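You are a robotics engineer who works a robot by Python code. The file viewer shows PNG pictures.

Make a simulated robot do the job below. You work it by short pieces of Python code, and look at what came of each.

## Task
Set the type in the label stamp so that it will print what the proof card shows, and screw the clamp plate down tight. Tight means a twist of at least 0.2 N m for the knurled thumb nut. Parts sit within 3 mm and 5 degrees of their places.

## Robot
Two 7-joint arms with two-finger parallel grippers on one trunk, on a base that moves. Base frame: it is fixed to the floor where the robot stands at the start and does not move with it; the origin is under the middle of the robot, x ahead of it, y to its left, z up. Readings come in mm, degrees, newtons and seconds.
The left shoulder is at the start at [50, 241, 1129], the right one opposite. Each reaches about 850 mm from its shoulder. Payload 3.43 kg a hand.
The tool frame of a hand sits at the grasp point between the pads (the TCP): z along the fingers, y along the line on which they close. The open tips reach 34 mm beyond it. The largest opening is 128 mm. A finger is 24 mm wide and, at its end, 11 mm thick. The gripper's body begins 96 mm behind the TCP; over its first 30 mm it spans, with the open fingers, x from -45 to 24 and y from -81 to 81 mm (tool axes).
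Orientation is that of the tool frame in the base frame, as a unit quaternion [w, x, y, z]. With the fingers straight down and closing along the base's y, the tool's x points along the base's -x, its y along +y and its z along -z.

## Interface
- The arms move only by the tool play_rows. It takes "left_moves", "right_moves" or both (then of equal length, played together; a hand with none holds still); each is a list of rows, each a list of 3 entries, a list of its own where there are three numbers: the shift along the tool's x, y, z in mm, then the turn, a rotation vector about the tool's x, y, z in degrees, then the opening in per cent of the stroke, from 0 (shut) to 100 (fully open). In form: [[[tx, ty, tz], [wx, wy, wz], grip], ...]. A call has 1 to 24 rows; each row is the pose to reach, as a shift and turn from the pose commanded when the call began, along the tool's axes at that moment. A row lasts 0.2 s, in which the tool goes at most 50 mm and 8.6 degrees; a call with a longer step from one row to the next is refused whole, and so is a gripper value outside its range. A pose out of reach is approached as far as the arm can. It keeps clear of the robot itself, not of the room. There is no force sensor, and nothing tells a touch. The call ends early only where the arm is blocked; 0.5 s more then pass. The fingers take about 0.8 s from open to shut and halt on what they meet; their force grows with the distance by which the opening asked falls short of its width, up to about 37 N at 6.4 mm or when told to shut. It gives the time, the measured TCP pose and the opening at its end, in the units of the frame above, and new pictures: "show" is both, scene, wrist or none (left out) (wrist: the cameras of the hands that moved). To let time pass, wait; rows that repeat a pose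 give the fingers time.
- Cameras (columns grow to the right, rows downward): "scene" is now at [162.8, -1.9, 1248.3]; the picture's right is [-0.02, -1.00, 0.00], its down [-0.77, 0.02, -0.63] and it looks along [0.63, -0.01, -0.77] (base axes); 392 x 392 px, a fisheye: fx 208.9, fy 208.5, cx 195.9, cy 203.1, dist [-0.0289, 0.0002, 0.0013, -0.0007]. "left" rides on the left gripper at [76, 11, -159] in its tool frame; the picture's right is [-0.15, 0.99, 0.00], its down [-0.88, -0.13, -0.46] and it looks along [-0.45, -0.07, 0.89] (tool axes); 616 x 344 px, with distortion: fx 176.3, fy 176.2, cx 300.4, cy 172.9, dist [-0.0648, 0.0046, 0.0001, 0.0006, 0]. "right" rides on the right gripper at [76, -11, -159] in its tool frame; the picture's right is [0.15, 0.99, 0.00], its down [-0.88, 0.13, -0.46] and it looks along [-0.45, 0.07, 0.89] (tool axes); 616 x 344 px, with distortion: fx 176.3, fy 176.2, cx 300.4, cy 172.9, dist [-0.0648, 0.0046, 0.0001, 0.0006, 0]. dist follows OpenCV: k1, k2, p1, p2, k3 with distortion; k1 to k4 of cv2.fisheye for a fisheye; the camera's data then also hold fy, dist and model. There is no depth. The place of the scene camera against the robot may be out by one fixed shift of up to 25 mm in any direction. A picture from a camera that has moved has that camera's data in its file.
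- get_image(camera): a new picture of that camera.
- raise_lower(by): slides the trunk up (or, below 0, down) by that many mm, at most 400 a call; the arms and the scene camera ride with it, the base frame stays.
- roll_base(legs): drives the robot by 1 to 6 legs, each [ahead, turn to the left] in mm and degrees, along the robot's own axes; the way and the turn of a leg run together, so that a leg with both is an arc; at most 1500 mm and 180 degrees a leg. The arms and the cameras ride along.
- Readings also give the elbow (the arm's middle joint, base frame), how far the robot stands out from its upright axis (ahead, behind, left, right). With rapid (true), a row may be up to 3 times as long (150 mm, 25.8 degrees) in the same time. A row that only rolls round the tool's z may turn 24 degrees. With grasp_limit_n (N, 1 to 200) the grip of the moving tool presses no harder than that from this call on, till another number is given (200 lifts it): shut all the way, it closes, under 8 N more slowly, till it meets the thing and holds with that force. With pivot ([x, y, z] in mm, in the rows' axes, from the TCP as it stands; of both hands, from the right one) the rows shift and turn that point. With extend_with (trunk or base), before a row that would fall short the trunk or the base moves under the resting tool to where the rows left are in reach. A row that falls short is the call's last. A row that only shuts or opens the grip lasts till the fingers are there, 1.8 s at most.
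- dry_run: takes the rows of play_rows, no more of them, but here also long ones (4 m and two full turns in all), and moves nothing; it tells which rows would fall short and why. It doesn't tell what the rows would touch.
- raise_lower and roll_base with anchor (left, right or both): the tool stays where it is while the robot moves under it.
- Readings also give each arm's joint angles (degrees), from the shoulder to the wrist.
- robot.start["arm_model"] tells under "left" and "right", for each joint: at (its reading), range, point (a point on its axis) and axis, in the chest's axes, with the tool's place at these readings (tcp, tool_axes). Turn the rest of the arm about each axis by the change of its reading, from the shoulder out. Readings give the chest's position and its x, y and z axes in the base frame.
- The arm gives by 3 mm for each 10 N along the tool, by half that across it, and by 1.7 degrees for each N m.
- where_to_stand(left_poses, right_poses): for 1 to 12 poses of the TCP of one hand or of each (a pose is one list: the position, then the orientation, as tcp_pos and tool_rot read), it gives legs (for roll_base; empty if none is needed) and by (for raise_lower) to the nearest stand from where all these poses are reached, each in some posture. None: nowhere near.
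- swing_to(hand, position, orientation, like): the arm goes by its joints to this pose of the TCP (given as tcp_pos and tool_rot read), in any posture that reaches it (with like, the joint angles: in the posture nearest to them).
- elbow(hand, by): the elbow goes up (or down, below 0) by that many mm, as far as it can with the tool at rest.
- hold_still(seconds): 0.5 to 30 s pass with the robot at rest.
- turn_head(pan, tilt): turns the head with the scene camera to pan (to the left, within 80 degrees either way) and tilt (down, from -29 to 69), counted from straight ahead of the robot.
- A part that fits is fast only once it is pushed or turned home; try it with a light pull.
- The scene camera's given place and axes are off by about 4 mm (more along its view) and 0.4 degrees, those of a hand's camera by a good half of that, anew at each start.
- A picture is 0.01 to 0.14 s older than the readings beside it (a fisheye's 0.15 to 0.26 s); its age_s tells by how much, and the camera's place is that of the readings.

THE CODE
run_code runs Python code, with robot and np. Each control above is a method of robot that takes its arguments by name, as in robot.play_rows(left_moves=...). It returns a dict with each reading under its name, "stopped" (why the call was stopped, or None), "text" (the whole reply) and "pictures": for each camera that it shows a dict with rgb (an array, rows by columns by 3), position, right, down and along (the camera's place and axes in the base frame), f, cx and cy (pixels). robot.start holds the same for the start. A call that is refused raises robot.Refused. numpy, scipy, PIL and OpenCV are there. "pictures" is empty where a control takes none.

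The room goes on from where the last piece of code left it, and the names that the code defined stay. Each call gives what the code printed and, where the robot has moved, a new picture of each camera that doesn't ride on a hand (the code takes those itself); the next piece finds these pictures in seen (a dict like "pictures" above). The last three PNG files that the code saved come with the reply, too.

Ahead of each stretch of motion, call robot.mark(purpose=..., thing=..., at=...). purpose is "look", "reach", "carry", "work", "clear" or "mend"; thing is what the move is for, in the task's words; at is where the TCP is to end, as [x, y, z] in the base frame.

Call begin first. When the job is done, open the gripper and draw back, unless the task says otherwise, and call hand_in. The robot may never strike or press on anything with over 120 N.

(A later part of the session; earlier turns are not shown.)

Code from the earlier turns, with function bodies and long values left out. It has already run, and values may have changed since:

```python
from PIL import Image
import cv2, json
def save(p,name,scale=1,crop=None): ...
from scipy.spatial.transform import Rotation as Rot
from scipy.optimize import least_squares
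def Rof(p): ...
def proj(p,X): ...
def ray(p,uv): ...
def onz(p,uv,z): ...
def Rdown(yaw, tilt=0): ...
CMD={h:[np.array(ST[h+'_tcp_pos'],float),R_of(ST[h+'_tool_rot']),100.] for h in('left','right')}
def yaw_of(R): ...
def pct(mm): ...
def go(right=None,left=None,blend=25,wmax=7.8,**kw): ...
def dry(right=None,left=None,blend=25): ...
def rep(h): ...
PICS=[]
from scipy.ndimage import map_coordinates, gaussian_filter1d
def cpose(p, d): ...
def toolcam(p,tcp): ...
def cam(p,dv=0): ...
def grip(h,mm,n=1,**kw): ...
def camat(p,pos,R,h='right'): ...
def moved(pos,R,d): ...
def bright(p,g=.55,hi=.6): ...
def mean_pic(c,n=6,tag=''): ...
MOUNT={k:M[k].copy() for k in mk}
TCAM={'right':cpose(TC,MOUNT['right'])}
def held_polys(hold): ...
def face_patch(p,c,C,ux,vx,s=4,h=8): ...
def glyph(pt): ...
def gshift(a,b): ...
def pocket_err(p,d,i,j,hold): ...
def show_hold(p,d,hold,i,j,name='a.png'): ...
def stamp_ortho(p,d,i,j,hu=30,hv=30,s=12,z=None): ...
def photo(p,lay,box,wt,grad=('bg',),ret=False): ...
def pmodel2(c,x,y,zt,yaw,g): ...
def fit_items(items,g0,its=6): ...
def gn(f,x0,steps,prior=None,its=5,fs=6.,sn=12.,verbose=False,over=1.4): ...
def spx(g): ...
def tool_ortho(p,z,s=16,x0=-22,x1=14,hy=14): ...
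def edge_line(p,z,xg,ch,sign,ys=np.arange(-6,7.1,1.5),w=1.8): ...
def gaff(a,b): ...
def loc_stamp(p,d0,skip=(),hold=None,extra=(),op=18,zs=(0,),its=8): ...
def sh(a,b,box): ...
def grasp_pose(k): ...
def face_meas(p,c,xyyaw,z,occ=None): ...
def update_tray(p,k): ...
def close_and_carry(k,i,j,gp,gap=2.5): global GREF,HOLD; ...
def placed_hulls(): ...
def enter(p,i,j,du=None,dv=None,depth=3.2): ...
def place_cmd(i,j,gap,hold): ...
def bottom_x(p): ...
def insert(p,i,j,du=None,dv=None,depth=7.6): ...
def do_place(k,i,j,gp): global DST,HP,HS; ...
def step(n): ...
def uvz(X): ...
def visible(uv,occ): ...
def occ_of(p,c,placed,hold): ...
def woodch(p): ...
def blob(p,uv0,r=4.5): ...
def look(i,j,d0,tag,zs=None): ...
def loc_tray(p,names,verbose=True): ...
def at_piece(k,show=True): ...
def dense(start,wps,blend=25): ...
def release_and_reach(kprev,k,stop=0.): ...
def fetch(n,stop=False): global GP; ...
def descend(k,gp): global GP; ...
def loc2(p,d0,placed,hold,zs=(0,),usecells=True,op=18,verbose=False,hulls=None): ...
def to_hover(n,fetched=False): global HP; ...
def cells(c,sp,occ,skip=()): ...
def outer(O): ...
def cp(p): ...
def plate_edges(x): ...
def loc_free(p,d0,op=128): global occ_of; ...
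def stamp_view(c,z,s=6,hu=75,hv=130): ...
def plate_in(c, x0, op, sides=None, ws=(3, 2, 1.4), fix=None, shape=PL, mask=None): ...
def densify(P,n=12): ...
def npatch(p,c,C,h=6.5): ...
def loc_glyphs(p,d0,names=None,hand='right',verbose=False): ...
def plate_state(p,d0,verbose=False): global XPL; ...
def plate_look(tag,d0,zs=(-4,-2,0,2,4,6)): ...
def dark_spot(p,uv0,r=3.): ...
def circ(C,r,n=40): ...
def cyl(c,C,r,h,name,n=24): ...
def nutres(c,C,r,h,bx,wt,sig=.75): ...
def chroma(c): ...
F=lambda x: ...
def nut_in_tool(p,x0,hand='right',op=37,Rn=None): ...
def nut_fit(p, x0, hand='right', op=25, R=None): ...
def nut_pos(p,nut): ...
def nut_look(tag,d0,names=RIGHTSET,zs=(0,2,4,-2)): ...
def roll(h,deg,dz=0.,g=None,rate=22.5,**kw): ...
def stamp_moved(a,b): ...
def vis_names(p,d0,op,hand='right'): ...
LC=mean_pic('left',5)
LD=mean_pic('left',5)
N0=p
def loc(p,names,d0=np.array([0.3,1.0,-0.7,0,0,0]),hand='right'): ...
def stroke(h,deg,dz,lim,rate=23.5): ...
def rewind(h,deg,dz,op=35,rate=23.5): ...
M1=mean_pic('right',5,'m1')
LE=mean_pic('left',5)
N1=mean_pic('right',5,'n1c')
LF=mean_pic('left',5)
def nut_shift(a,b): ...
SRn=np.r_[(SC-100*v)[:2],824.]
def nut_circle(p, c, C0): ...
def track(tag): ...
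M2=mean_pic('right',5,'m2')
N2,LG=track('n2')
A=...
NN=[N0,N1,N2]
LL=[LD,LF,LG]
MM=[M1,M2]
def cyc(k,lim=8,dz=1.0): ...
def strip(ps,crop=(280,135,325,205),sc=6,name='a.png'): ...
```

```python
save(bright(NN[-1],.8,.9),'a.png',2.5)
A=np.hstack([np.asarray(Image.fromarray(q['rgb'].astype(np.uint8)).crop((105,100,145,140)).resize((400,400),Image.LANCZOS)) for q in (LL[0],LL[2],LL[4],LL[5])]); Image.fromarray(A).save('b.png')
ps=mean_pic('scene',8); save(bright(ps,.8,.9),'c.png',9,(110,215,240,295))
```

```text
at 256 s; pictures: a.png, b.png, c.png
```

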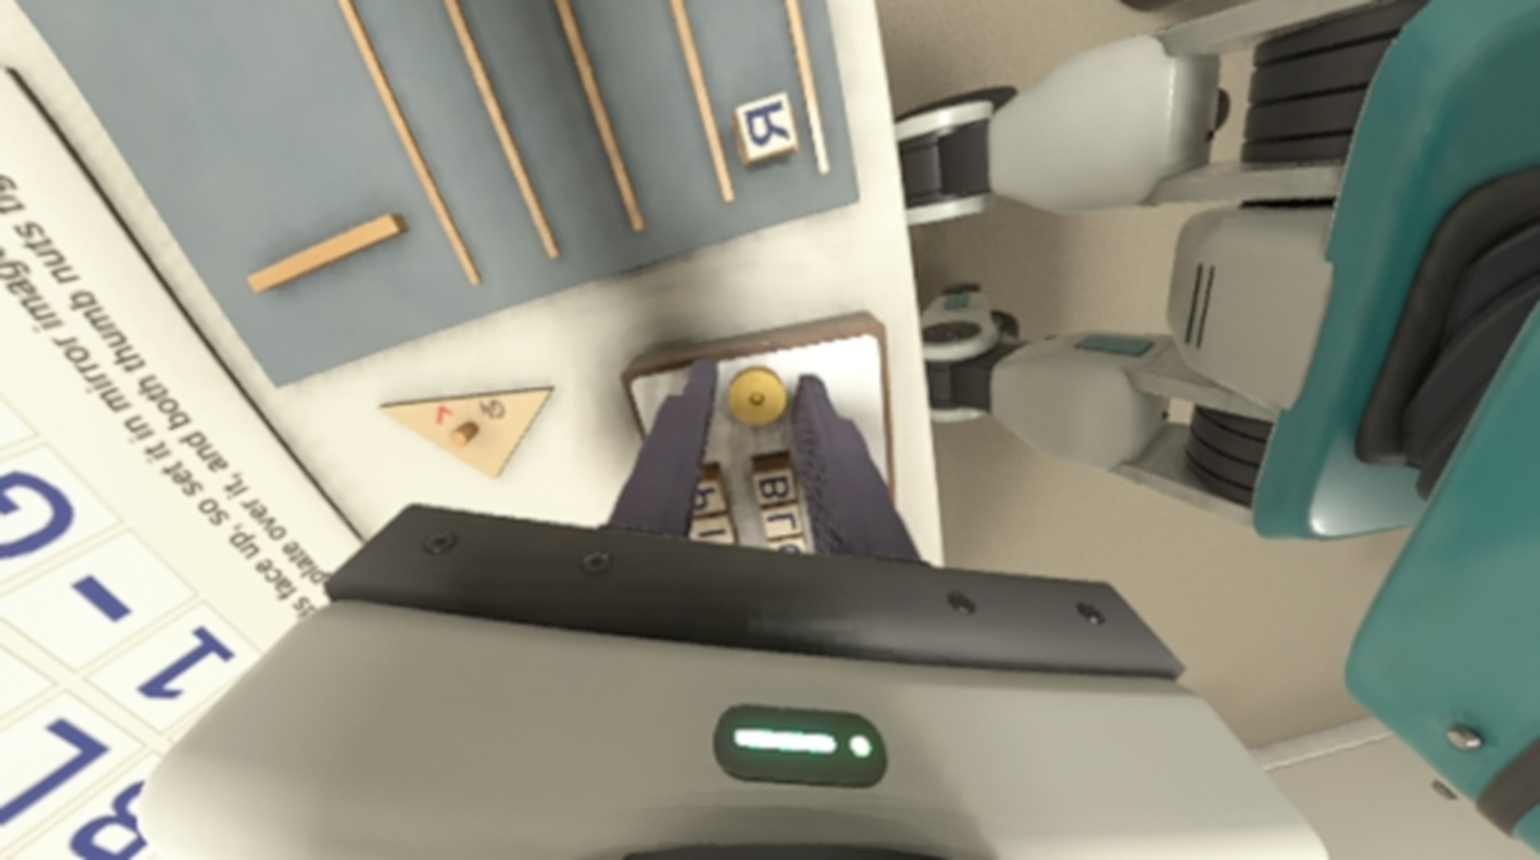

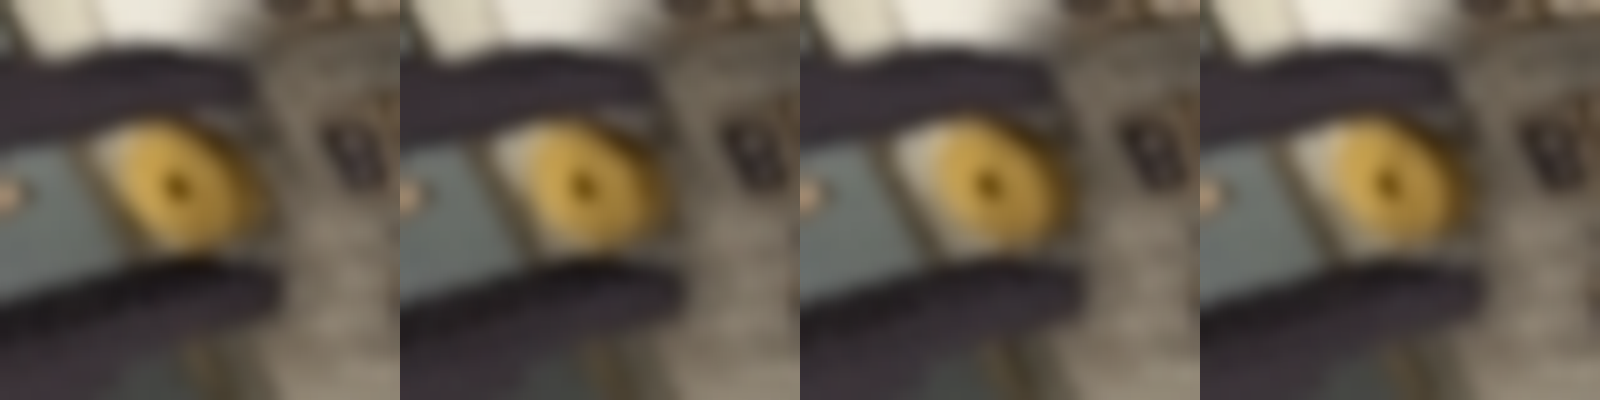

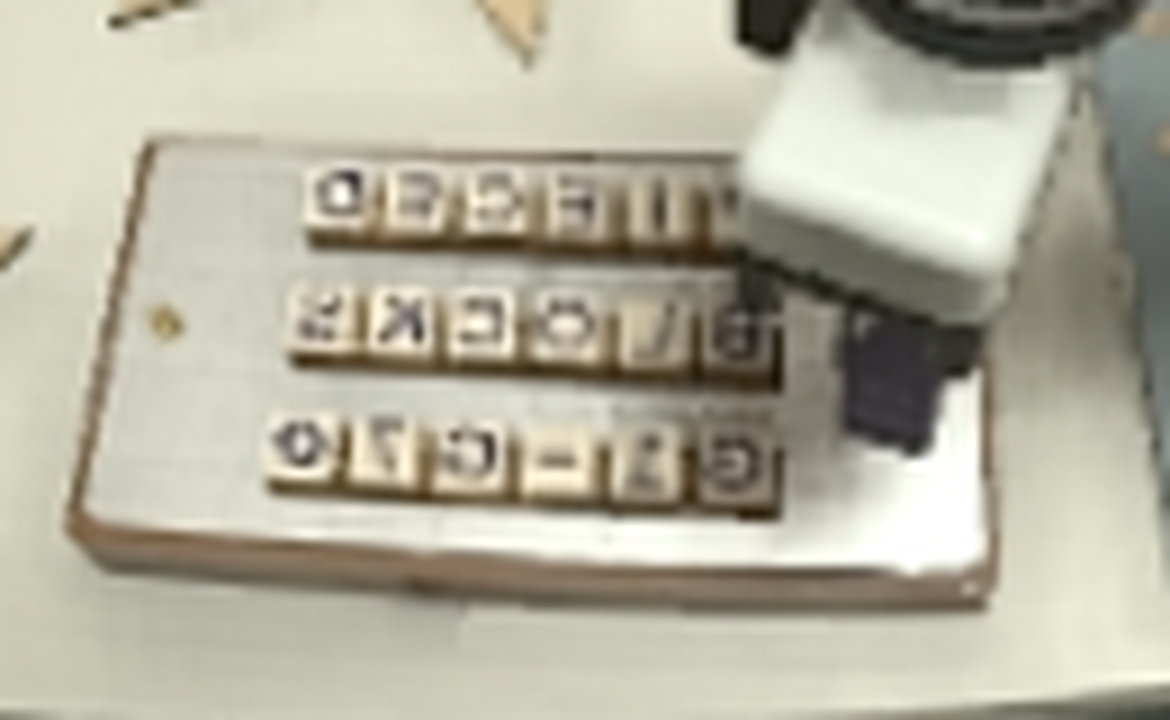

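```python
def opatch(p,c,C,h,s=1.):
    a=np.arange(-h,h+.01,1/s); A,B=np.meshgrid(a,a,indexing='ij'); X=np.asarray(C)+np.c_[A.ravel(),B.ravel(),0*A.ravel()]
    uv=proj(c,X); I=np.log(np.maximum(np.asarray(p['rgb'],float).mean(2),4)); P=map_coordinates(I,[uv[:,1],uv[:,0]],order=3,mode='nearest').reshape(A.shape).astype(np.float32)
    return P-cv2.GaussianBlur(P,(0,0),8*s,borderType=cv2.BORDER_REFLECT)
def relpose(ref,p,pts,h='right',hs=14,verbose=False):
    cr=camat(ref,*moved(*ref['cmd'][:2],ref['d']),h); d=np.array(ref['d'],float)
    for it in range(3):
        c=camat(p,*moved(*p['cmd'][:2],d),h); Cs=[];Q=[]
        for C in pts:
            a=opatch(ref,cr,C,hs); b=opatch(p,c,C,hs+6)
            r=cv2.matchTemplate(b,a,cv2.TM_CCOEFF_NORMED); iy,ix=np.unravel_index(r.argmax(),r.shape)
            if r.max()<.8 or not(0<iy<r.shape[0]-1 and 0<ix<r.shape[1]-1): continue
            W=np.array([[1,0,ix],[0,1,iy]],np.float32)
            try: cv2.findTransformECC(a,b,W,cv2.MOTION_TRANSLATION)
            except Exception: continue
            Cs.append(C); Q.append(proj(c,[C+[W[1,2]-6,W[0,2]-6,0]])[0])
        Cs=np.array(Cs);Q=np.array(Q)
        o=least_squares(lambda x:np.r_[(proj(camat(p,*moved(*p['cmd'][:2],x),h),Cs)-Q).ravel()/.1,(x-ref['d'])/[2,2,2,.2,.2,3]],d,loss='soft_l1'); d=o.x
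    return d-ref['d'],len(Cs),round(float(o.fun[:-6].std()*.1),3)
REF=NN[-1]; cr=cp(REF)
PTS=[onz(cr,q,786.) for q in ((190,113),(221,102),(255,91),(291,80),(329,69),(101,114),(158,89),(153,162),(220,155),(198,190))]+[onz(cr,q,783.) for q in ((111,153),(343,80))]
PTS=[np.ravel(x) for x in PTS]
for q in NN: 
    r_=relpose(REF,q,PTS); print(r_[0].round(2),r_[1:])
for q in MM: 
    r_=relpose(REF,q,PTS); print('end',r_[0].round(2),r_[1:])
```

```text
[-0.11 -0.02  0.61  0.12  0.09 -0.2 ] (12, 0.136)
[-0.58  0.3   0.1   0.18 -0.08 -0.45] (12, 0.158)
[-0.28  0.05  0.39  0.08 -0.05  0.05] (12, 0.138)
[ 0.09 -0.14  0.43  0.03  0.05  0.29] (12, 0.153)
[-0.08  0.06  0.03 -0.05 -0.18  0.1 ] (12, 0.118)
[-0.04 -0.15  0.08 -0.    0.    0.03] (12, 0.092)
end [ 1.31  1.32  0.27 -0.47 -0.36  0.36] (9, 0.503)
end [ 1.06  1.8  -0.91 -0.89 -0.45  0.38] (9, 0.502)
end [ 0.99  2.29 -1.29 -1.07 -0.49 -0.05] (9, 0.464)
end [ 1.41  1.97 -1.05 -1.38 -0.27  0.03] (9, 0.494)
end [ 0.87  2.21 -1.44 -1.26 -0.16 -0.16] (9, 0.492)
at 256 s; pictures: none, as the robot has not moved
```

```python
def gauge(tag,h='right'):
    p=mean_pic(h,5,tag); r_=relpose(REF,p,PTS,h); l=mean_pic('left',4)
    mv=sh(LL[-1],l,(195,62,240,135))-sh(LL[-1],l,(240,65,285,125)); b=loc(p,['P','I','B','L'],np.array([-.2,-.9,1.3,0,0,0]))
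    print(tag,'cmd yaw %.1f'%yaw_of(CMD[h][1]),'vs table',r_[0].round(2),r_[1:],'| vs stamp',b[0].round(2),b[1],'| left end px',mv); rep(h); return p
stroke('right',10,0.,200,rate=5); G1=gauge('g1')
save(bright(G1,.8,.9),'a.png',5,(220,90,400,230))
```

```text
g1 cmd yaw 67.6 vs table [-0.64 -0.6   0.25  0.23  0.15  0.65] (11, 0.198) | vs stamp [-0.65  1.69 -1.47 -0.1   0.05 -0.15] 2 | left end px [-0.078 -0.045]
right t 257.1 pos [485.   13.2 848.3] err [-1.  -1.1 -0.3] yaw 68.0 roterr [-0.19  0.29  0.37] open 24.4 q [90.2, 24.4, -101.5, 113.1, -94.0, 79.6, -149.3] chest [116.9, 9.4, 1142.6]
at 257 s; pictures: scene, a.png
```

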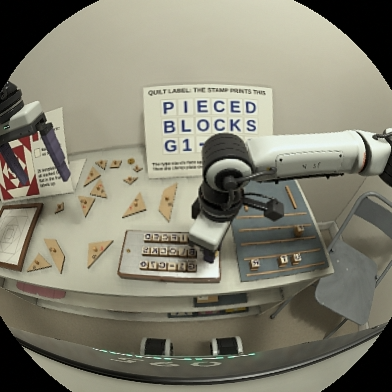

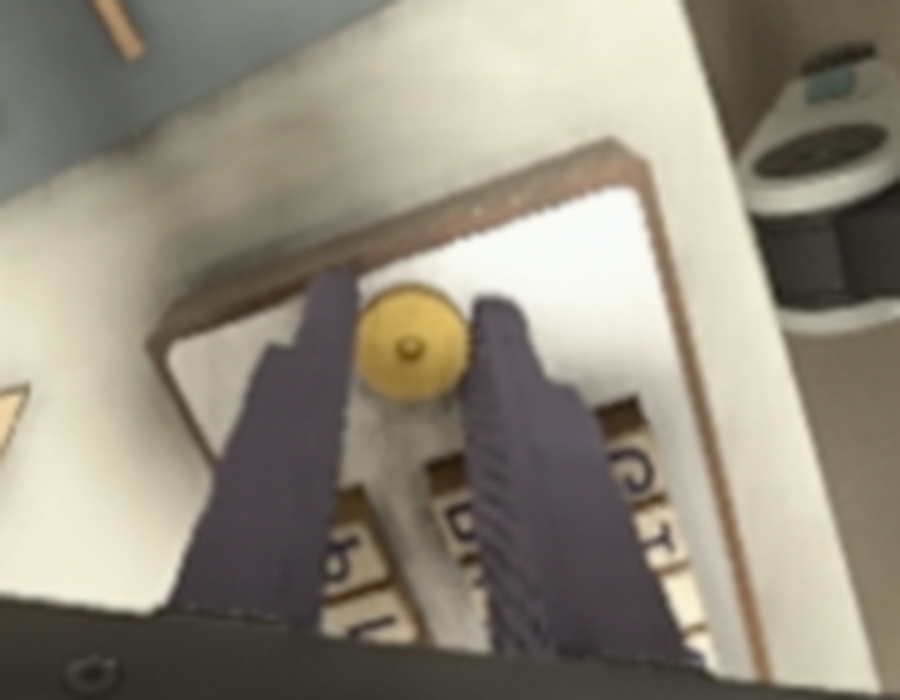

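```python
roll('right',15,rate=7.5); G2=gauge('g2')
```

```text
Traceback (most recent call last):
  File "code102", line 1, in <module>
    roll('right',15,rate=7.5); G2=gauge('g2')
                                  ~~~~~^^^^^^
  File "code101", line 3, in gauge
    mv=sh(LL[-1],l,(195,62,240,135))-sh(LL[-1],l,(240,65,285,125)); b=loc(p,['P','I','B','L'],np.array([-.2,-.9,1.3,0,0,0]))
                                                                      ~~~^^^^^^^^^^^^^^^^^^^^^^^^^^^^^^^^^^^^^^^^^^^^^^^^^^^
  File "code92", line 10, in loc
    p['d']=best[0]; return best
           ~~~~^^^
TypeError: 'NoneType' object is not subscriptable
at 258 s; pictures: scene
```

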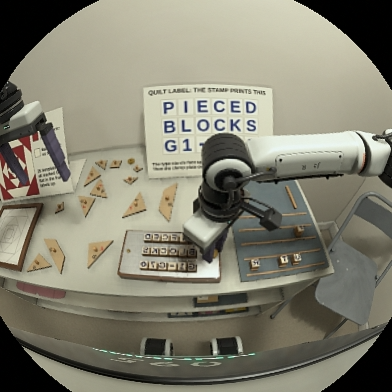

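```python
def gauge(tag,h='right'):
    p=mean_pic(h,5,tag); r_=relpose(REF,p,PTS,h); l=mean_pic('left',4)
    mv=sh(LL[-1],l,(195,62,240,135))-sh(LL[-1],l,(240,65,285,125))
    print(tag,'cmd yaw %.1f'%yaw_of(CMD[h][1]),'vs table',r_[0].round(2),r_[1:],'| left end px',mv); rep(h); return p
G2=gauge('g2'); save(bright(G2,.8,.9),'a.png',2)
```

```text
g2 cmd yaw 52.6 vs table [-1.11 -1.01  0.3   0.81  0.08  0.96] (9, 0.326) | left end px [-0.037 -0.073]
right t 257.9 pos [484.8  13.2 848.3] err [-1.2 -1.1 -0.3] yaw 53.3 roterr [-0.15  0.05  0.72] open 24.4 q [89.8, 24.5, -101.0, 113.3, -94.5, 80.0, -134.4] chest [117.0, 9.5, 1142.6]
at 258 s; pictures: a.png
```

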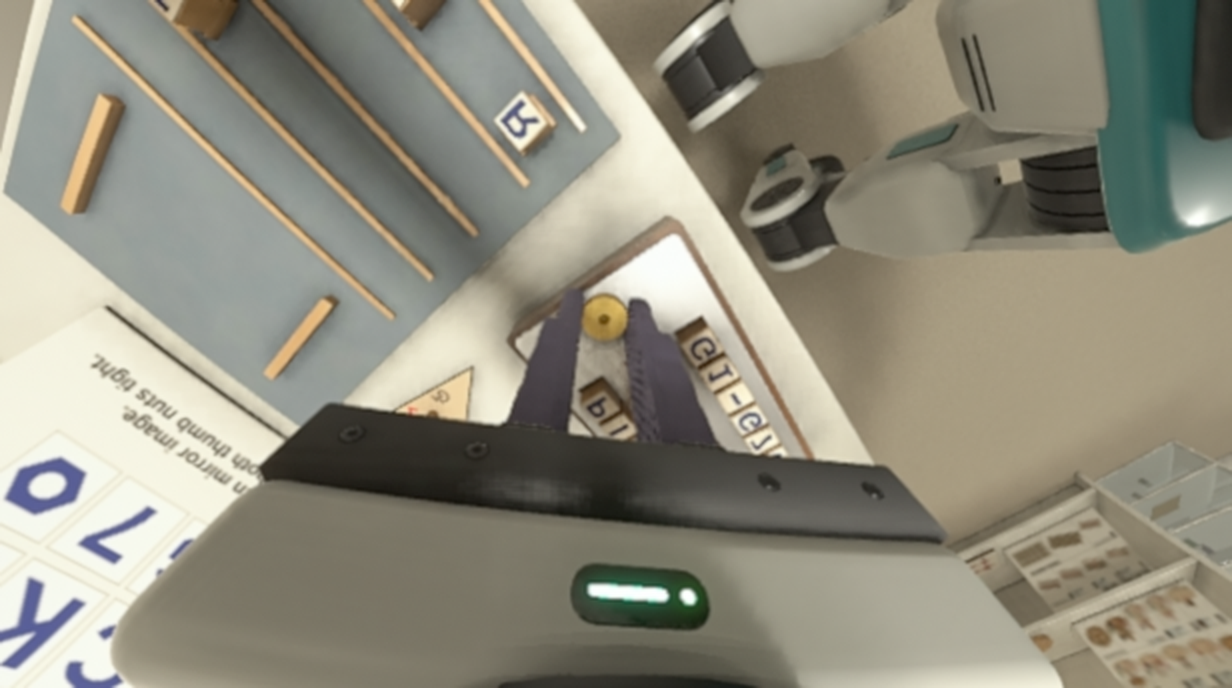

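```python
roll('right',15,rate=7.5); G3=gauge('g3'); save(bright(G3,.8,.9),'a.png',2)
```

```text
g3 cmd yaw 37.6 vs table [-2.23  0.25 -1.08 -0.   -0.02  1.2 ] (6, 0.732) | left end px [-0.04   0.005]
right t 258.9 pos [484.7  13.3 848.3] err [-1.3 -1.  -0.3] yaw 38.2 roterr [-0.04  0.11  0.56] open 24.4 q [89.3, 24.7, -100.5, 113.4, -94.9, 80.4, -119.2] chest [116.9, 9.5, 1142.6]
at 259 s; pictures: scene, a.png
```

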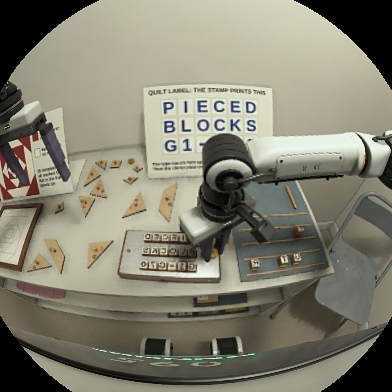

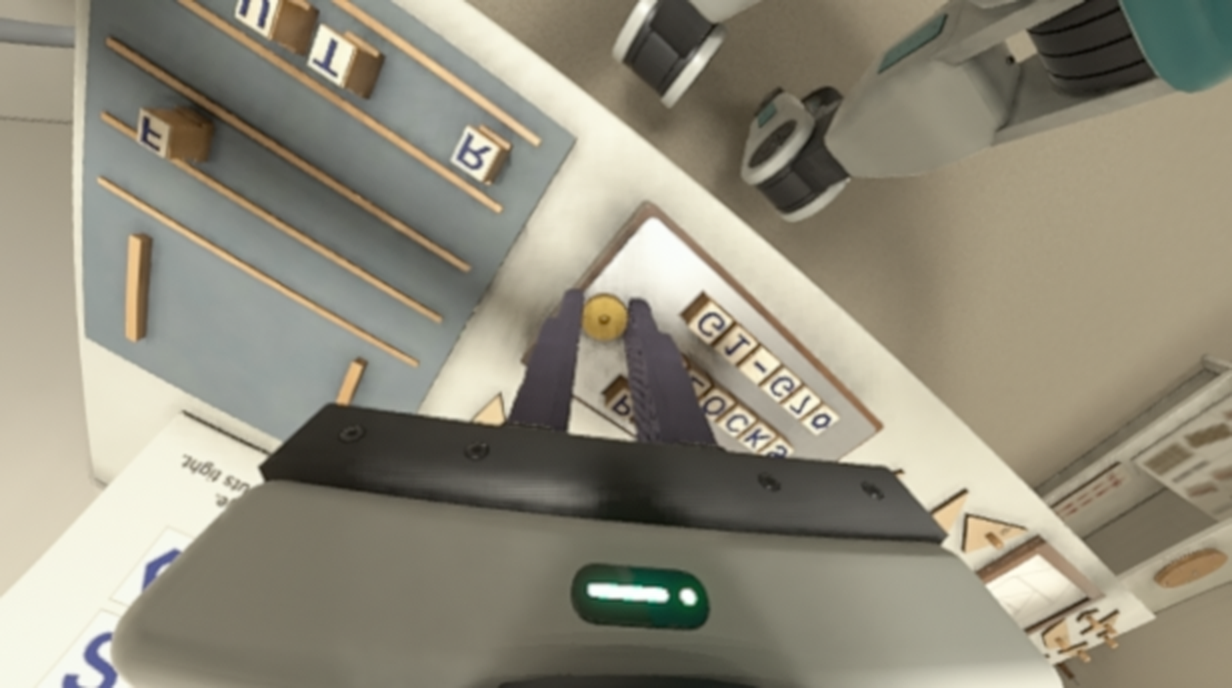

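```python
def g8(p): 
    I=np.asarray(p['rgb'],float).mean(2); I=cv2.resize(I,None,fx=3,fy=3,interpolation=cv2.INTER_CUBIC); return np.clip(I,0,255).astype(np.uint8)
HM={'right':np.array([(120,344),(55,320),(130,225),(165,195),(245,200),(280,135),(330,140),(370,215),(450,225),(480,270),(540,344)])}
def matches(a,b,h='right'):
    m=np.full((344*3,616*3),255,np.uint8); cv2.fillPoly(m,[HM[h]*3],0); sift=cv2.SIFT_create(4000,contrastThreshold=.02)
    ka,da=sift.detectAndCompute(g8(a),m); kb,db=sift.detectAndCompute(g8(b),m)
    mt=[x for x,y in cv2.BFMatcher().knnMatch(da,db,k=2) if x.distance<.7*y.distance]
    return (np.array([ka[x.queryIdx].pt for x in mt])+.5)/3-.5,(np.array([kb[x.trainIdx].pt for x in mt])+.5)/3-.5
def relrot(a,b,h='right'):
    A,B=matches(a,b,h); ca=camat(a,*a['cmd'][:2],h); ra=np.array([ray(ca,x) for x in A]).reshape(-1,3); tb=dict(b,**{k:TCAM[h][k] for k in('position','right','down','along')}); rb0=np.array([ray(tb,x) for x in B]).reshape(-1,3)
    ra/=np.linalg.norm(ra,axis=1)[:,None]; rb0/=np.linalg.norm(rb0,axis=1)[:,None]
    def res(x):
        pos,R=moved(*b['cmd'][:2],x); t=pos+R.apply(TCAM[h]['position'])-ca['position']; rb=R.apply(rb0); n=np.cross(t,ra); n/=np.linalg.norm(n,axis=1)[:,None]
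        return np.r_[(n*rb).sum(1)*176/.15,x/[1,1,1,.3,.3,2]]
    o=least_squares(res,np.zeros(6),loss='cauchy'); cov=np.linalg.inv(o.jac.T@o.jac)
    return o.x.round(2),len(A),int((np.abs(o.fun[:-6])<2).sum()),round(float(np.sqrt(cov[5,5])),3)
for a,b in ((REF,G1),(G1,G2),(G2,G3),(REF,G2),(G1,G3)): print(relrot(a,b))
strip([REF,G1,G2,G3],(286,143,320,177),12)
```

```text
(array([ 0.  , -0.14,  0.48, -0.16,  0.21,  0.61]), 351, 258, 0.017)
(array([-0.03, -0.12, -0.29,  0.13, -0.2 ,  0.22]), 220, 148, 0.022)
(array([ 0.05,  0.06, -0.27,  0.14, -0.14, -0.04]), 159, 98, 0.019)
(array([ 0.09,  0.28,  0.39, -0.3 ,  0.02,  0.71]), 128, 79, 0.039)
(array([ 0.  ,  0.  ,  0.3 ,  0.23, -0.21,  0.16]), 84, 43, 0.047)
at 259 s; pictures: a.png
```

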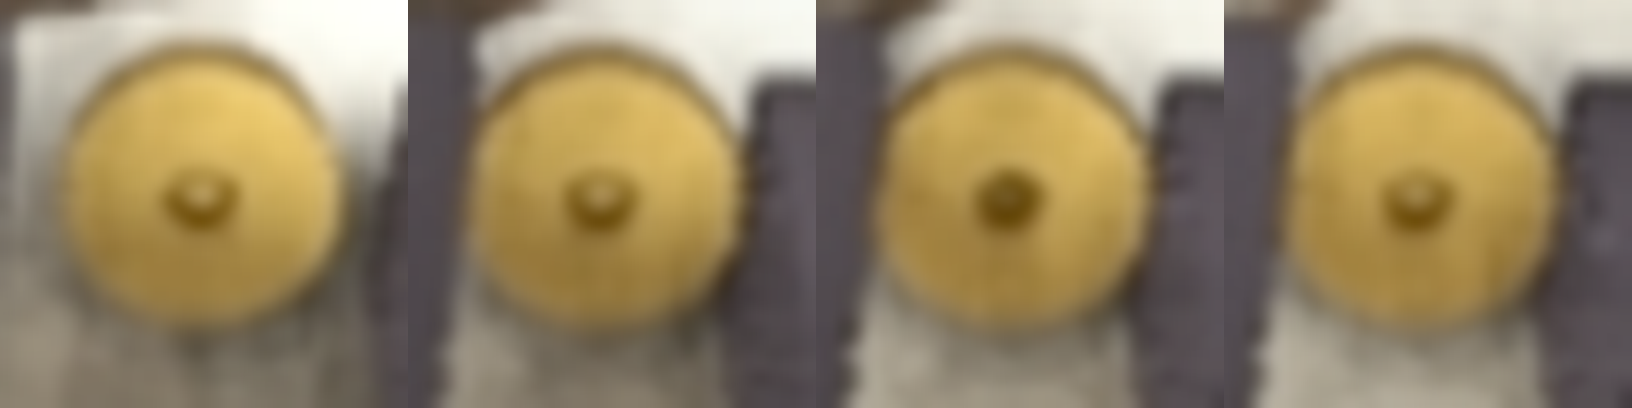

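```python
G3b=mean_pic('right',5,'g3b')
grip('right',35); rep('right')
G4=mean_pic('right',5,'g4')
def relrot0(a,b,h='right',z=None):
    # same commanded pose: small motion from static features (near ones on the table plane, others far)
    A,B=matches(a,b,h); ok=np.linalg.norm(A-B,axis=1)<8; A=A[ok]
    ga=np.asarray(a['rgb']).mean(2).astype(np.uint8); gb=np.asarray(b['rgb']).mean(2).astype(np.uint8)
    B,st,er=cv2.calcOpticalFlowPyrLK(ga,gb,A.astype(np.float32).reshape(-1,1,2),None,winSize=(13,13),maxLevel=2,criteria=(3,50,1e-3)); B=B.reshape(-1,2)[st[:,0]>0]; A=A[st[:,0]>0]
    ca=camat(a,*a['cmd'][:2],h); X=onz(ca,A,786.); w=uvz(X); on=(w[:,0]>-85)&(w[:,0]<330)&(w[:,1]>-420)&(w[:,1]<700)&(ray(ca,A)[:,2]<-.2); X=X[on]; B=B[on]
    o=least_squares(lambda x:(proj(camat(b,*moved(*b['cmd'][:2],x),h),X)-B).ravel()/.1,np.zeros(6),loss='cauchy'); return o.x.round(3),len(X),round(float(np.median(np.abs(o.fun))*.1),3)
print(relrot0(G3,G3b)); print(relrot0(G3b,G4))
l=mean_pic('left',5); print(stamp_moved(LL[-1],l)); save(l,'b.png',6,(70,60,250,170))
```

```text
right t 259.7 pos [485.3  13.3 848.3] err [-0.7 -1.  -0.3] yaw 37.6 roterr [-0.04  0.11 -0.05] open 35.5 q [89.2, 24.7, -100.5, 113.4, -94.9, 80.4, -118.6] chest [117.1, 9.6, 1142.6]
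(array([ 0.02 , -0.016,  0.   ,  0.002,  0.008, -0.   ]), 370, 0.017)
(array([ 0.555,  0.184,  0.068,  0.013,  0.006, -0.871]), 179, 0.065)
{'left end': array([-0.004,  0.018], dtype=float32), 'type left': array([0.081, 0.03 ], dtype=float32), 'near corner': array([ 1.843, -0.508], dtype=float32), 'triangle': array([-0.021,  0.019], dtype=float32), 'tri2': array([-0.006, -0.063], dtype=float32), 'mat rests': array([-0.004, -0.08 ], dtype=float32)}
at 260 s; pictures: scene, b.png
```

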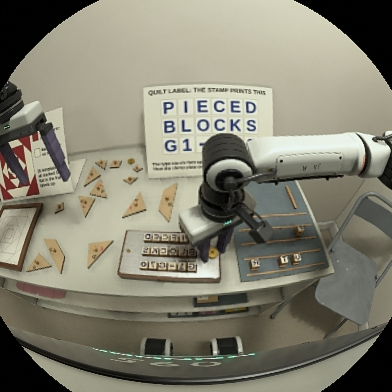

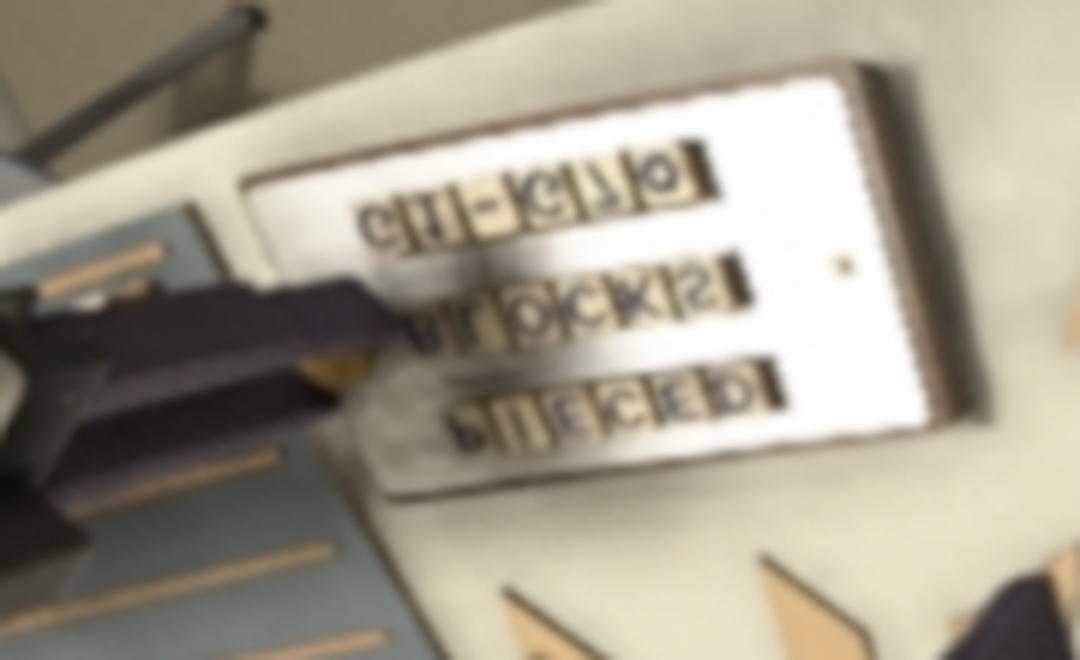

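```python
Ls=[p for p in PICS if p['cam']=='left']; Rs=[p for p in PICS if p['cam']=='right']
print([(p['tag'],p['tcp'][2]) for p in Ls][:12]); print([(i,p['tag'],p['tcp'][2]) for i,p in enumerate(Rs) if p['tcp'][2]>120])
T=[toolcam(p,p['tcp']) for p in Ls]
print(np.round([np.r_[t['position'],t['along'],t['right']] for t in T[::max(1,len(T)//6)]],3))
Tr=[toolcam(p,p['tcp']) for p in Rs]
print('right given',np.mean([np.r_[t['position'],t['along'],t['right']] for t in Tr],0).round(4)); print('left given',np.mean([np.r_[t['position'],t['along'],t['right']] for t in T],0).round(4))
LH=mean_pic('left',8)
save(bright(LH,.7,.9),'a.png',4,(130,120,480,300)); R0=[p for p in Rs if p['tcp'][2]>120][0]
q=bright(R0,.7,.9); Image.fromarray(q['rgb'].astype(np.uint8)[:,::-1]).crop((145,120,495,300)).resize((1400,720),Image.LANCZOS).save('b.png')
```

```text
[('park', 127.7), ('', 127.7), ('', 127.7), ('', 127.7), ('before turn', 127.7), ('after turn', 127.7), ('', 127.7), ('', 127.7), ('', 127.7), ('', 127.7), ('', 127.7), ('', 127.7)]
[(67, 'proof', 127.6), (68, 'at plate', 127.6)]
[[ 7.6617e+01  8.7430e+00 -1.5960e+02 -4.5200e-01 -6.7000e-02  8.9000e-01
  -1.4600e-01  9.8900e-01  0.0000e+00]
 [ 7.8221e+01  1.1246e+01 -1.5950e+02 -4.4900e-01 -6.6000e-02  8.9100e-01
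  -1.4500e-01  9.8900e-01 -0.0000e+00]
 [ 7.8221e+01  1.1246e+01 -1.5960e+02 -4.5000e-01 -6.6000e-02  8.9100e-01
  -1.4500e-01  9.8900e-01 -0.0000e+00]
 [ 7.8221e+01  1.1246e+01 -1.5950e+02 -4.5000e-01 -6.6000e-02  8.9100e-01
  -1.4500e-01  9.8900e-01 -0.0000e+00]
 [ 7.8221e+01  1.1246e+01 -1.5950e+02 -4.5000e-01 -6.6000e-02  8.9100e-01
  -1.4500e-01  9.8900e-01 -0.0000e+00]
 [ 7.8221e+01  1.1246e+01 -1.5960e+02 -4.5000e-01 -6.6000e-02  8.9100e-01
  -1.4500e-01  9.8900e-01 -0.0000e+00]
 [ 7.8221e+01  1.1246e+01 -1.5950e+02 -4.5000e-01 -6.6000e-02  8.9100e-01
  -1.4500e-01  9.8900e-01 -0.0000e+00]
 [ 7.8320e+01  1.1263e+01 -1.5950e+02 -4.5000e-01 -6.6000e-02  8.9100e-01
  -1.4500e-01  9.8900e-01 -0.0000e+00]]
right given [ 7.684110e+01 -1.055120e+01 -1.599847e+02 -4.508000e-01  6.660000e-02
  8.901000e-01  1.462000e-01  9.892000e-01  1.000000e-04]
left given [ 7.81442e+01  1.10184e+01 -1.59572e+02 -4.49700e-01 -6.58000e-02
  8.90800e-01 -1.45100e-01  9.89400e-01 -2.00000e-04]
at 260 s; pictures: a.png, b.png
```

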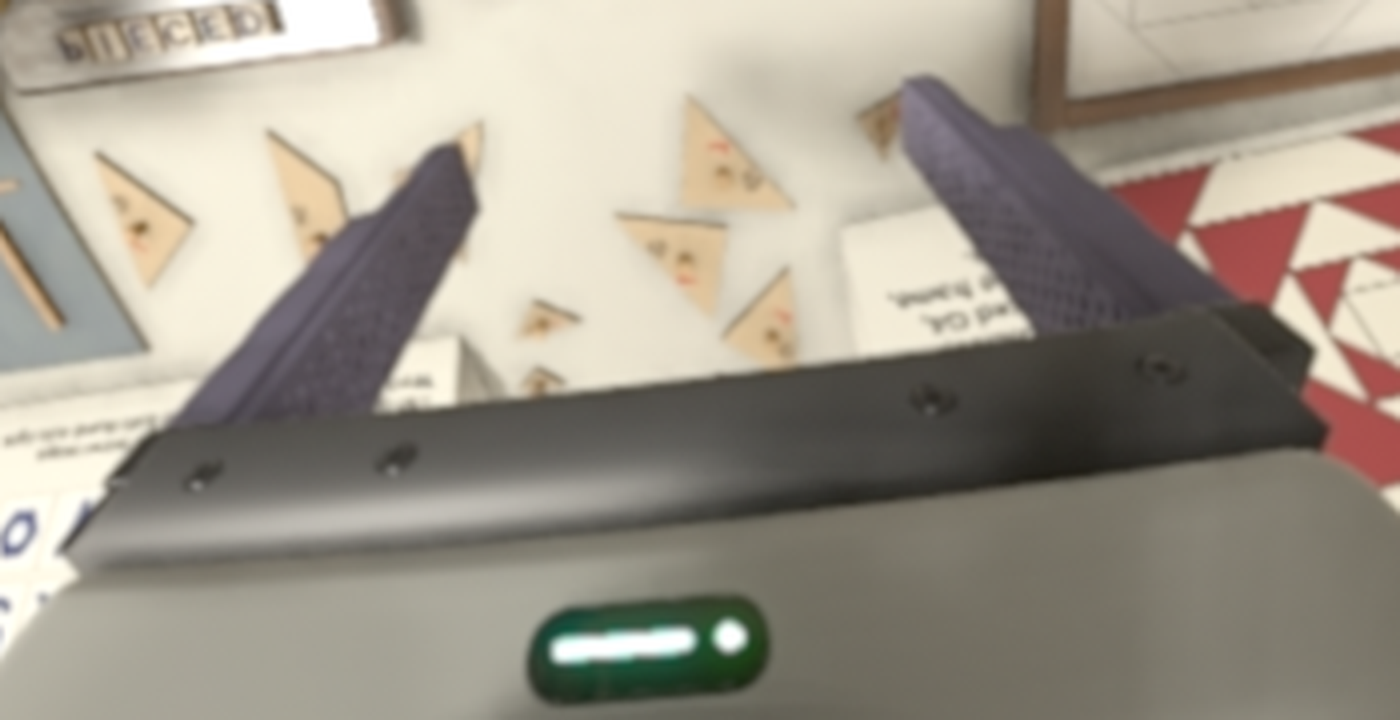

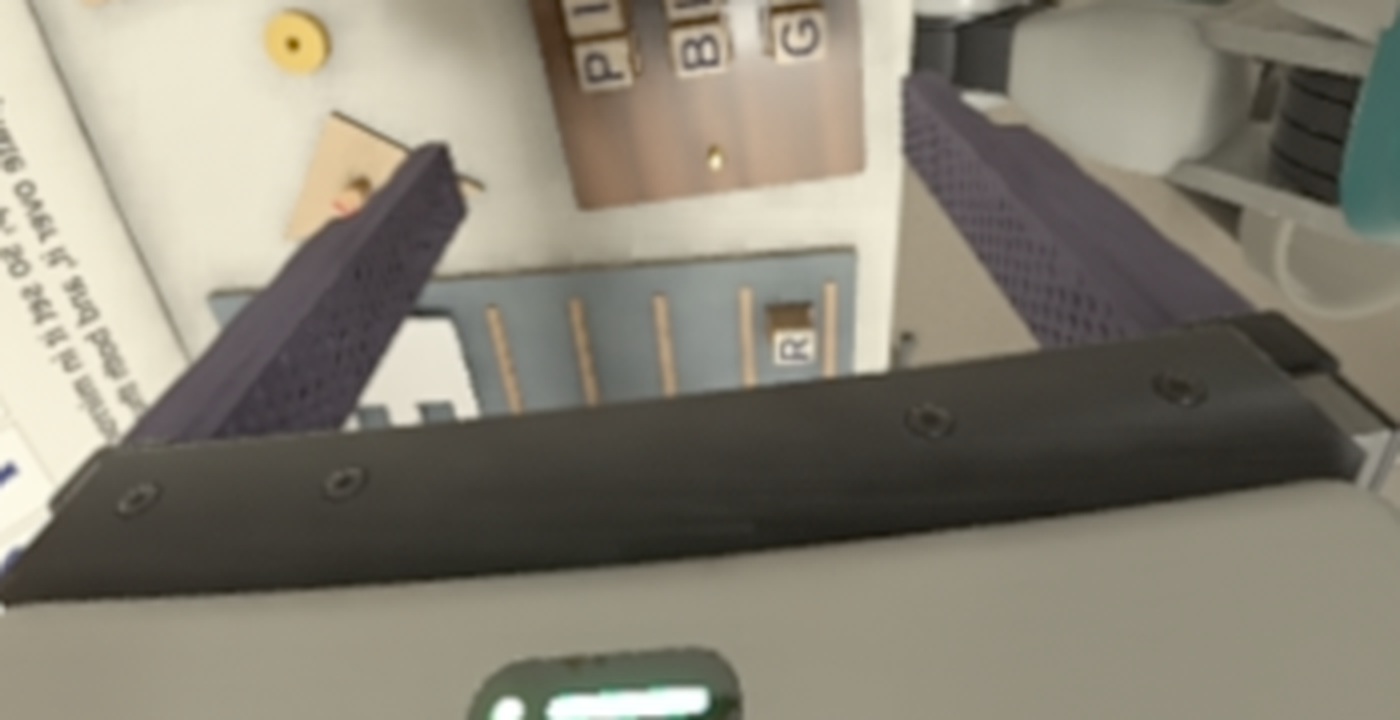

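```python
t0=dict(T[1]); t0['position']=np.array([76.6,10.6,-159.8]); 
Rg=np.array([[-.1462,.9892,0],[0,0,0],[-.4508,-.0666,.8901]]); Rg[1]=np.cross(Rg[2],Rg[0]); Rg=Rot.from_matrix(Rg).as_matrix(); t0['right'],t0['down'],t0['along']=Rg
for k in ('rgb','lin','wl'): t0.pop(k,None)
fl=lambda q:(np.array(q)+.5)/4-.5+[130,120]
def fr(q): a=(np.array(q)+.5)/4-.5+[145,120]; return np.c_[615-a[:,0],a[:,1]]
# pairs: (image-left one, image-right one)
OL=[fl([(203,477),(1160,368)]),fl([(397,460),(932,400)]),fl([(458,142),(905,80)]),fl([(479,210),(903,150)]),fl([(350,219),(1028,128)])]
OR=[fr([(137,498),(1180,388)]),fr([(345,482),(930,421)]),fr([(443,143),(905,77)]),fr([(467,210),(903,148)]),fr([(328,222),(1027,127)])]
X0=np.array([(22,50,-100),(22,28,-100),(12,64,34),(-12,64,34),(12,82,8)],float)
def res(x):
    cl=cpose(t0,x[:6]); r=[]
    for i in range(5):
        X=x[6+3*i:9+3*i]; P=np.array([X*[1,-1,1],X]); s=.2 if i<2 else .4
        r+=[(proj(cl,P)-OL[i]).ravel()/s,(proj(TCAM['right'],P[::-1])-OR[i]).ravel()/s]
    return np.r_[np.concatenate(r),(x[:6]-MOUNT['left'])/[2,2,3,.15,.15,.15]]
o=least_squares(res,np.r_[MOUNT['left'],X0.ravel()]); print(o.x[:6].round(2)); print(o.x[6:].reshape(-1,3).round(1)); print(o.fun[:-6].reshape(5,8).round(1))
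TCAM['left']=cpose(t0,o.x[:6]); print(TCAM['left']['position'].round(2),Rof(TCAM['left']).round(4))
```

```text
[-0.24  0.23 -1.06 -0.04  0.3   0.16]
[[  23.3   52.9 -105.4]
 [  23.2   29.  -105.4]
 [   9.4   67.3   38.2]
 [ -12.3   66.2   36.7]
 [   8.5   83.3   -5.8]]
[[-0.7 -0.2 -0.3  0.8 -0.5  1.6  0.1 -1.9]
 [ 0.2 -0.4  0.4 -0.4  0.   1.3  0.4 -0.6]
 [ 0.3  0.9  0.5 -0.3  0.2 -0.3  0.5 -0.3]
 [ 0.8 -1.   0.7  0.2  0.8 -0.4  0.3  1.1]
 [ 0.5  1.  -1.3 -0.2  0.2 -0.1 -1.2 -0.7]]
[  76.91   10.4  -160.85] [[-0.1463  0.9892 -0.0059]
 [-0.8798 -0.1328 -0.4564]
 [-0.4523 -0.0616  0.8898]]
at 260 s; pictures: none, as the robot has not moved
```

```python
N2=np.array([810.3,338.2,782.])
def gpose(N,yaw,tilt,fwd=5.,clear=1.):
    R=Rdown(yaw,tilt); f=np.array([np.cos(np.radians(yaw)),np.sin(np.radians(yaw)),0]); corner=N+[0,0,clear]-f*fwd
    return corner-R.apply([11,0,34]),R
for tl in (10,15,18,20,22,25):
    P,R=gpose(N2,7,tl); n,t=dry(left=[(P+[-20,0,70],R,pct(44),250),(P,R,pct(44),100)]); print(tl,P.round(1),t[:330].replace('\n',' | ')); print()
```

```text
10 [810.2 338.2 818.4] left hand would fall short: row 8, 9, 10, 11 (row 8: joint 7 at its end (1 is at the shoulder); short by 5.0 mm and 0.0 degrees; no clear posture reaches the last pose from here; it does with the base 100.0 mm ahead and 0.0 to the left; it does with the tool turned by [4.0, -30.0, 0.0] degrees about the base axes; with extend_wi

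15 [807.1 337.8 818.7] left hand would fall short: row 9, 10, 11 (row 9: joint 7 at its end (1 is at the shoulder); short by 6.0 mm and 0.0 degrees; no clear posture reaches the last pose from here; it does with the base 100.0 mm ahead and 0.0 to the left; it does with the tool turned by [4.0, -30.0, 0.0] degrees about the base axes; with extend_with 

18 [805.3 337.6 818.7] left hand would fall short: row 10, 11 (row 10: joint 7 at its end (1 is at the shoulder); short by 5.0 mm and 0.0 degrees; the last pose is in reach with the trunk moved by -50.0 mm; with extend_with the robot looks for a place from which the rows are in reach)

20 [804.1 337.4 818.7] every row is in reach

22 [802.8 337.3 818.6] every row is in reach

25 [801.  337.1 818.5] every row is in reach
at 260 s; pictures: scene
```

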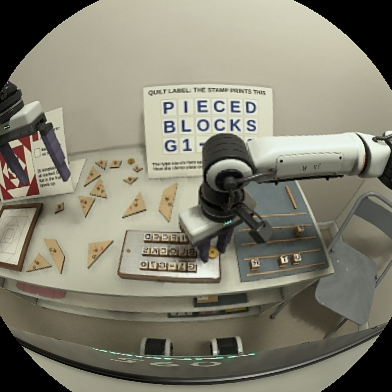

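```python
c=CMD['right']; PARK=np.array([490.,-110.,1000.])
robot.mark(purpose='clear',thing='thumb nut',at=PARK.tolist())
way=[(c[0]+[0,0,60],c[1],pct(38),150),(PARK,Rdown(9.5),100.,250)]
print(dry(right=way)); go(right=way); rep('right')
TL=23; PG,RG=gpose(N2,7,TL); PRE=PG-RG.apply([0,0,50])
robot.mark(purpose='reach',thing='thumb nut',at=PG.round(1).tolist())
way=[(np.array([680.,335,960]),Rdown(7,TL*.7),pct(60),280),(PRE,RG,pct(44),200)]
print(dry(left=way)); go(left=way); rep('left')
A1=mean_pic('left',5,'pre nut2'); save(bright(A1,.8,.9),'a.png',2); save(bright(A1,.8,.9),'b.png',6,(210,90,390,220))
RA=mean_pic('right',5,'right park'); save(RA,'c.png',2)
```

```text
(7, 'every row is in reach')
right t 261.6 pos [ 490.2 -109.9  999.5] err [ 0.2  0.1 -0.5] yaw 9.3 roterr [-0.1  -0.12 -0.21] open 127.9 q [105.6, 50.0, -88.3, 125.3, -74.0, 95.3, -103.4] chest [116.7, 10.6, 1144.4]
(10, 'every row is in reach')
left t 264.0 pos [784.4 335.  865.3] err [1.6 0.2 0.7] yaw 6.8 roterr [ 0.13  0.12 -0.18] open 44.3 q [83.4, 21.1, -89.1, 48.8, -104.3, 64.3, -152.1] chest [116.5, 10.5, 1144.4]
at 264 s; pictures: scene, a.png, b.png, c.png
```

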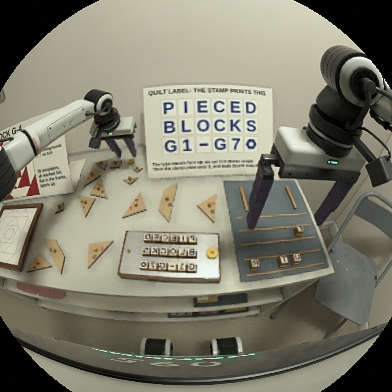

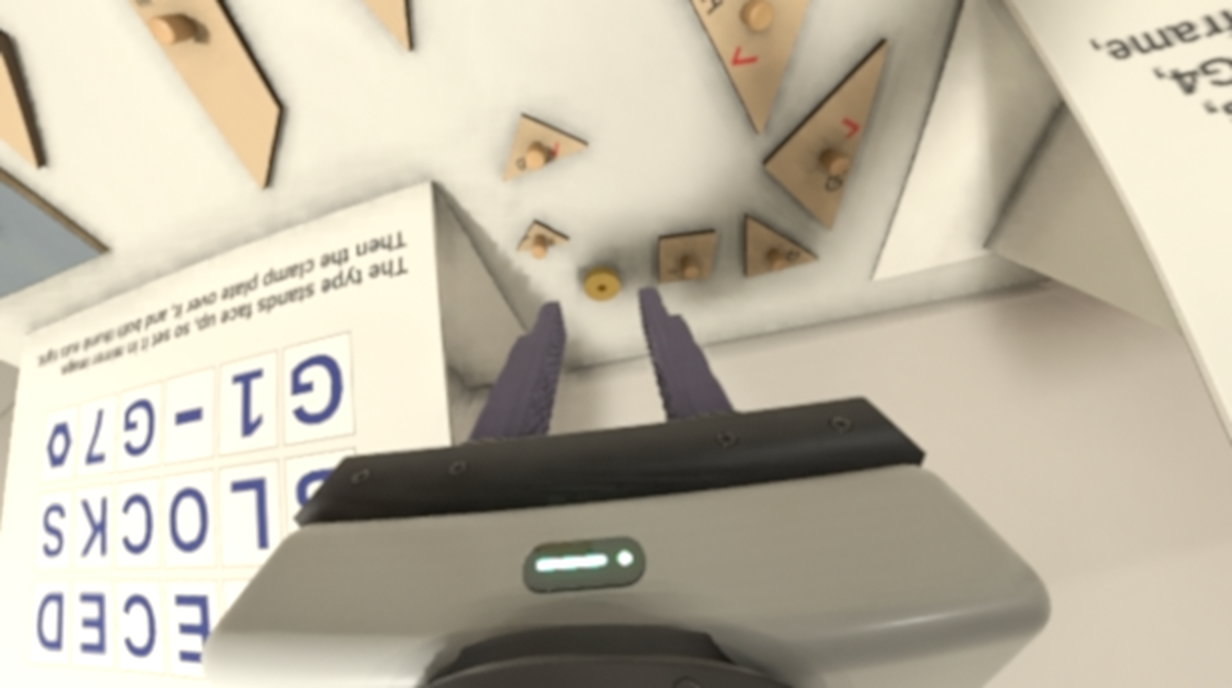

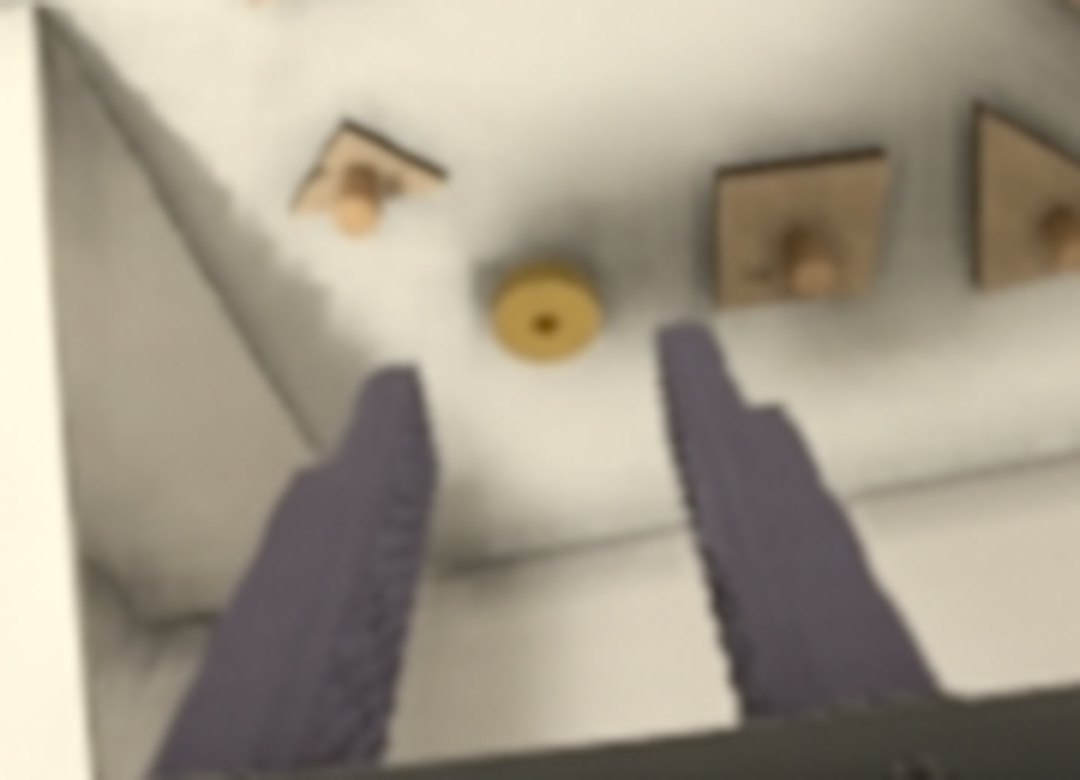

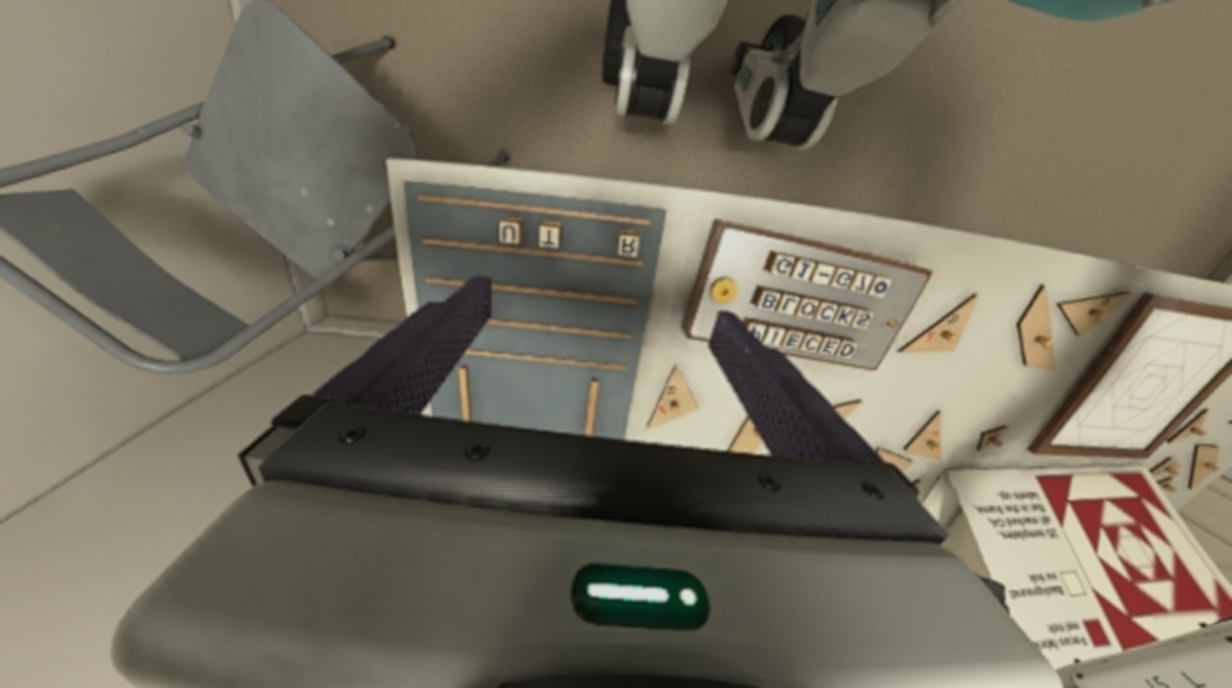

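```python
cA=camat(A1,*CMD['left'][:2],'left'); cAg=cam(A1)
print('cam by cmd',cA['position'].round(1),'given+mount',cAg['position'].round(1),'given',np.round(A1['position'],1))
f6=lambda q:(np.array(q,float)+.5)/6-.5+[210,90]
hole=dark_spot(A1,f6((546,323)),2.2); print('hole',hole,onz(cA,hole,790.3).round(1),onz(cAg,hole,790.3).round(1))
for z in (786,788,790.3,792,794):
    C=onz(cA,hole,z)[0]; x=nut_circle(A1,cA,C); print(z,C.round(1),x.round(2))
print('small tri',onz(cA,f6([(345,122),(449,177),(294,208)]),786.).round(1)); print('square',onz(cA,f6([(720,180),(718,305),(885,160)]),786.).round(1))
print('knob',onz(cA,f6([(355,215),(812,272)]),806.).round(1))
cH=camat(LH,*LH['cmd'][:2],'left'); 
f4=lambda q:(np.array(q,float)+.5)/4-.5+[130,120]; f2=lambda q:(np.array(q,float)+.5)/2-.5
save(bright(LH,.8,.9),'a.png',10,(230,130,350,225)); save(bright(A1,.8,.9),'b.png',5,(230,0,470,160))
```

```text
cam by cmd [648.9 328.9 982.6] given+mount [647.6 330.4 983.1] given [648.9 329.1 981.5]
hole [300.46945708 143.53609383] [[813.4 339.2 790.3]] [[811.8 339.8 790.3]]
786 [817.1 339.5 786. ] [816.83 339.38  13.57]
788 [815.4 339.4 788. ] [815.15 339.27  13.42]
790.3 [813.4 339.2 790.3] [813.17 339.15  13.28]
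792 [811.9 339.1 792. ] [811.77 339.1   13.18]
794 [810.2 339.  794. ] [810.07 338.97  13.11]
small tri [[761.2 299.5 786. ]
 [775.2 319.4 786. ]
 [780.9 285.6 786. ]]
square [[778.8 377.8 786. ]
 [813.8 381.2 786. ]
 [775.3 413.5 786. ]]
knob [[769.8 301.5 806. ]
 [789.1 395.2 806. ]]
at 264 s; pictures: a.png, b.png
```

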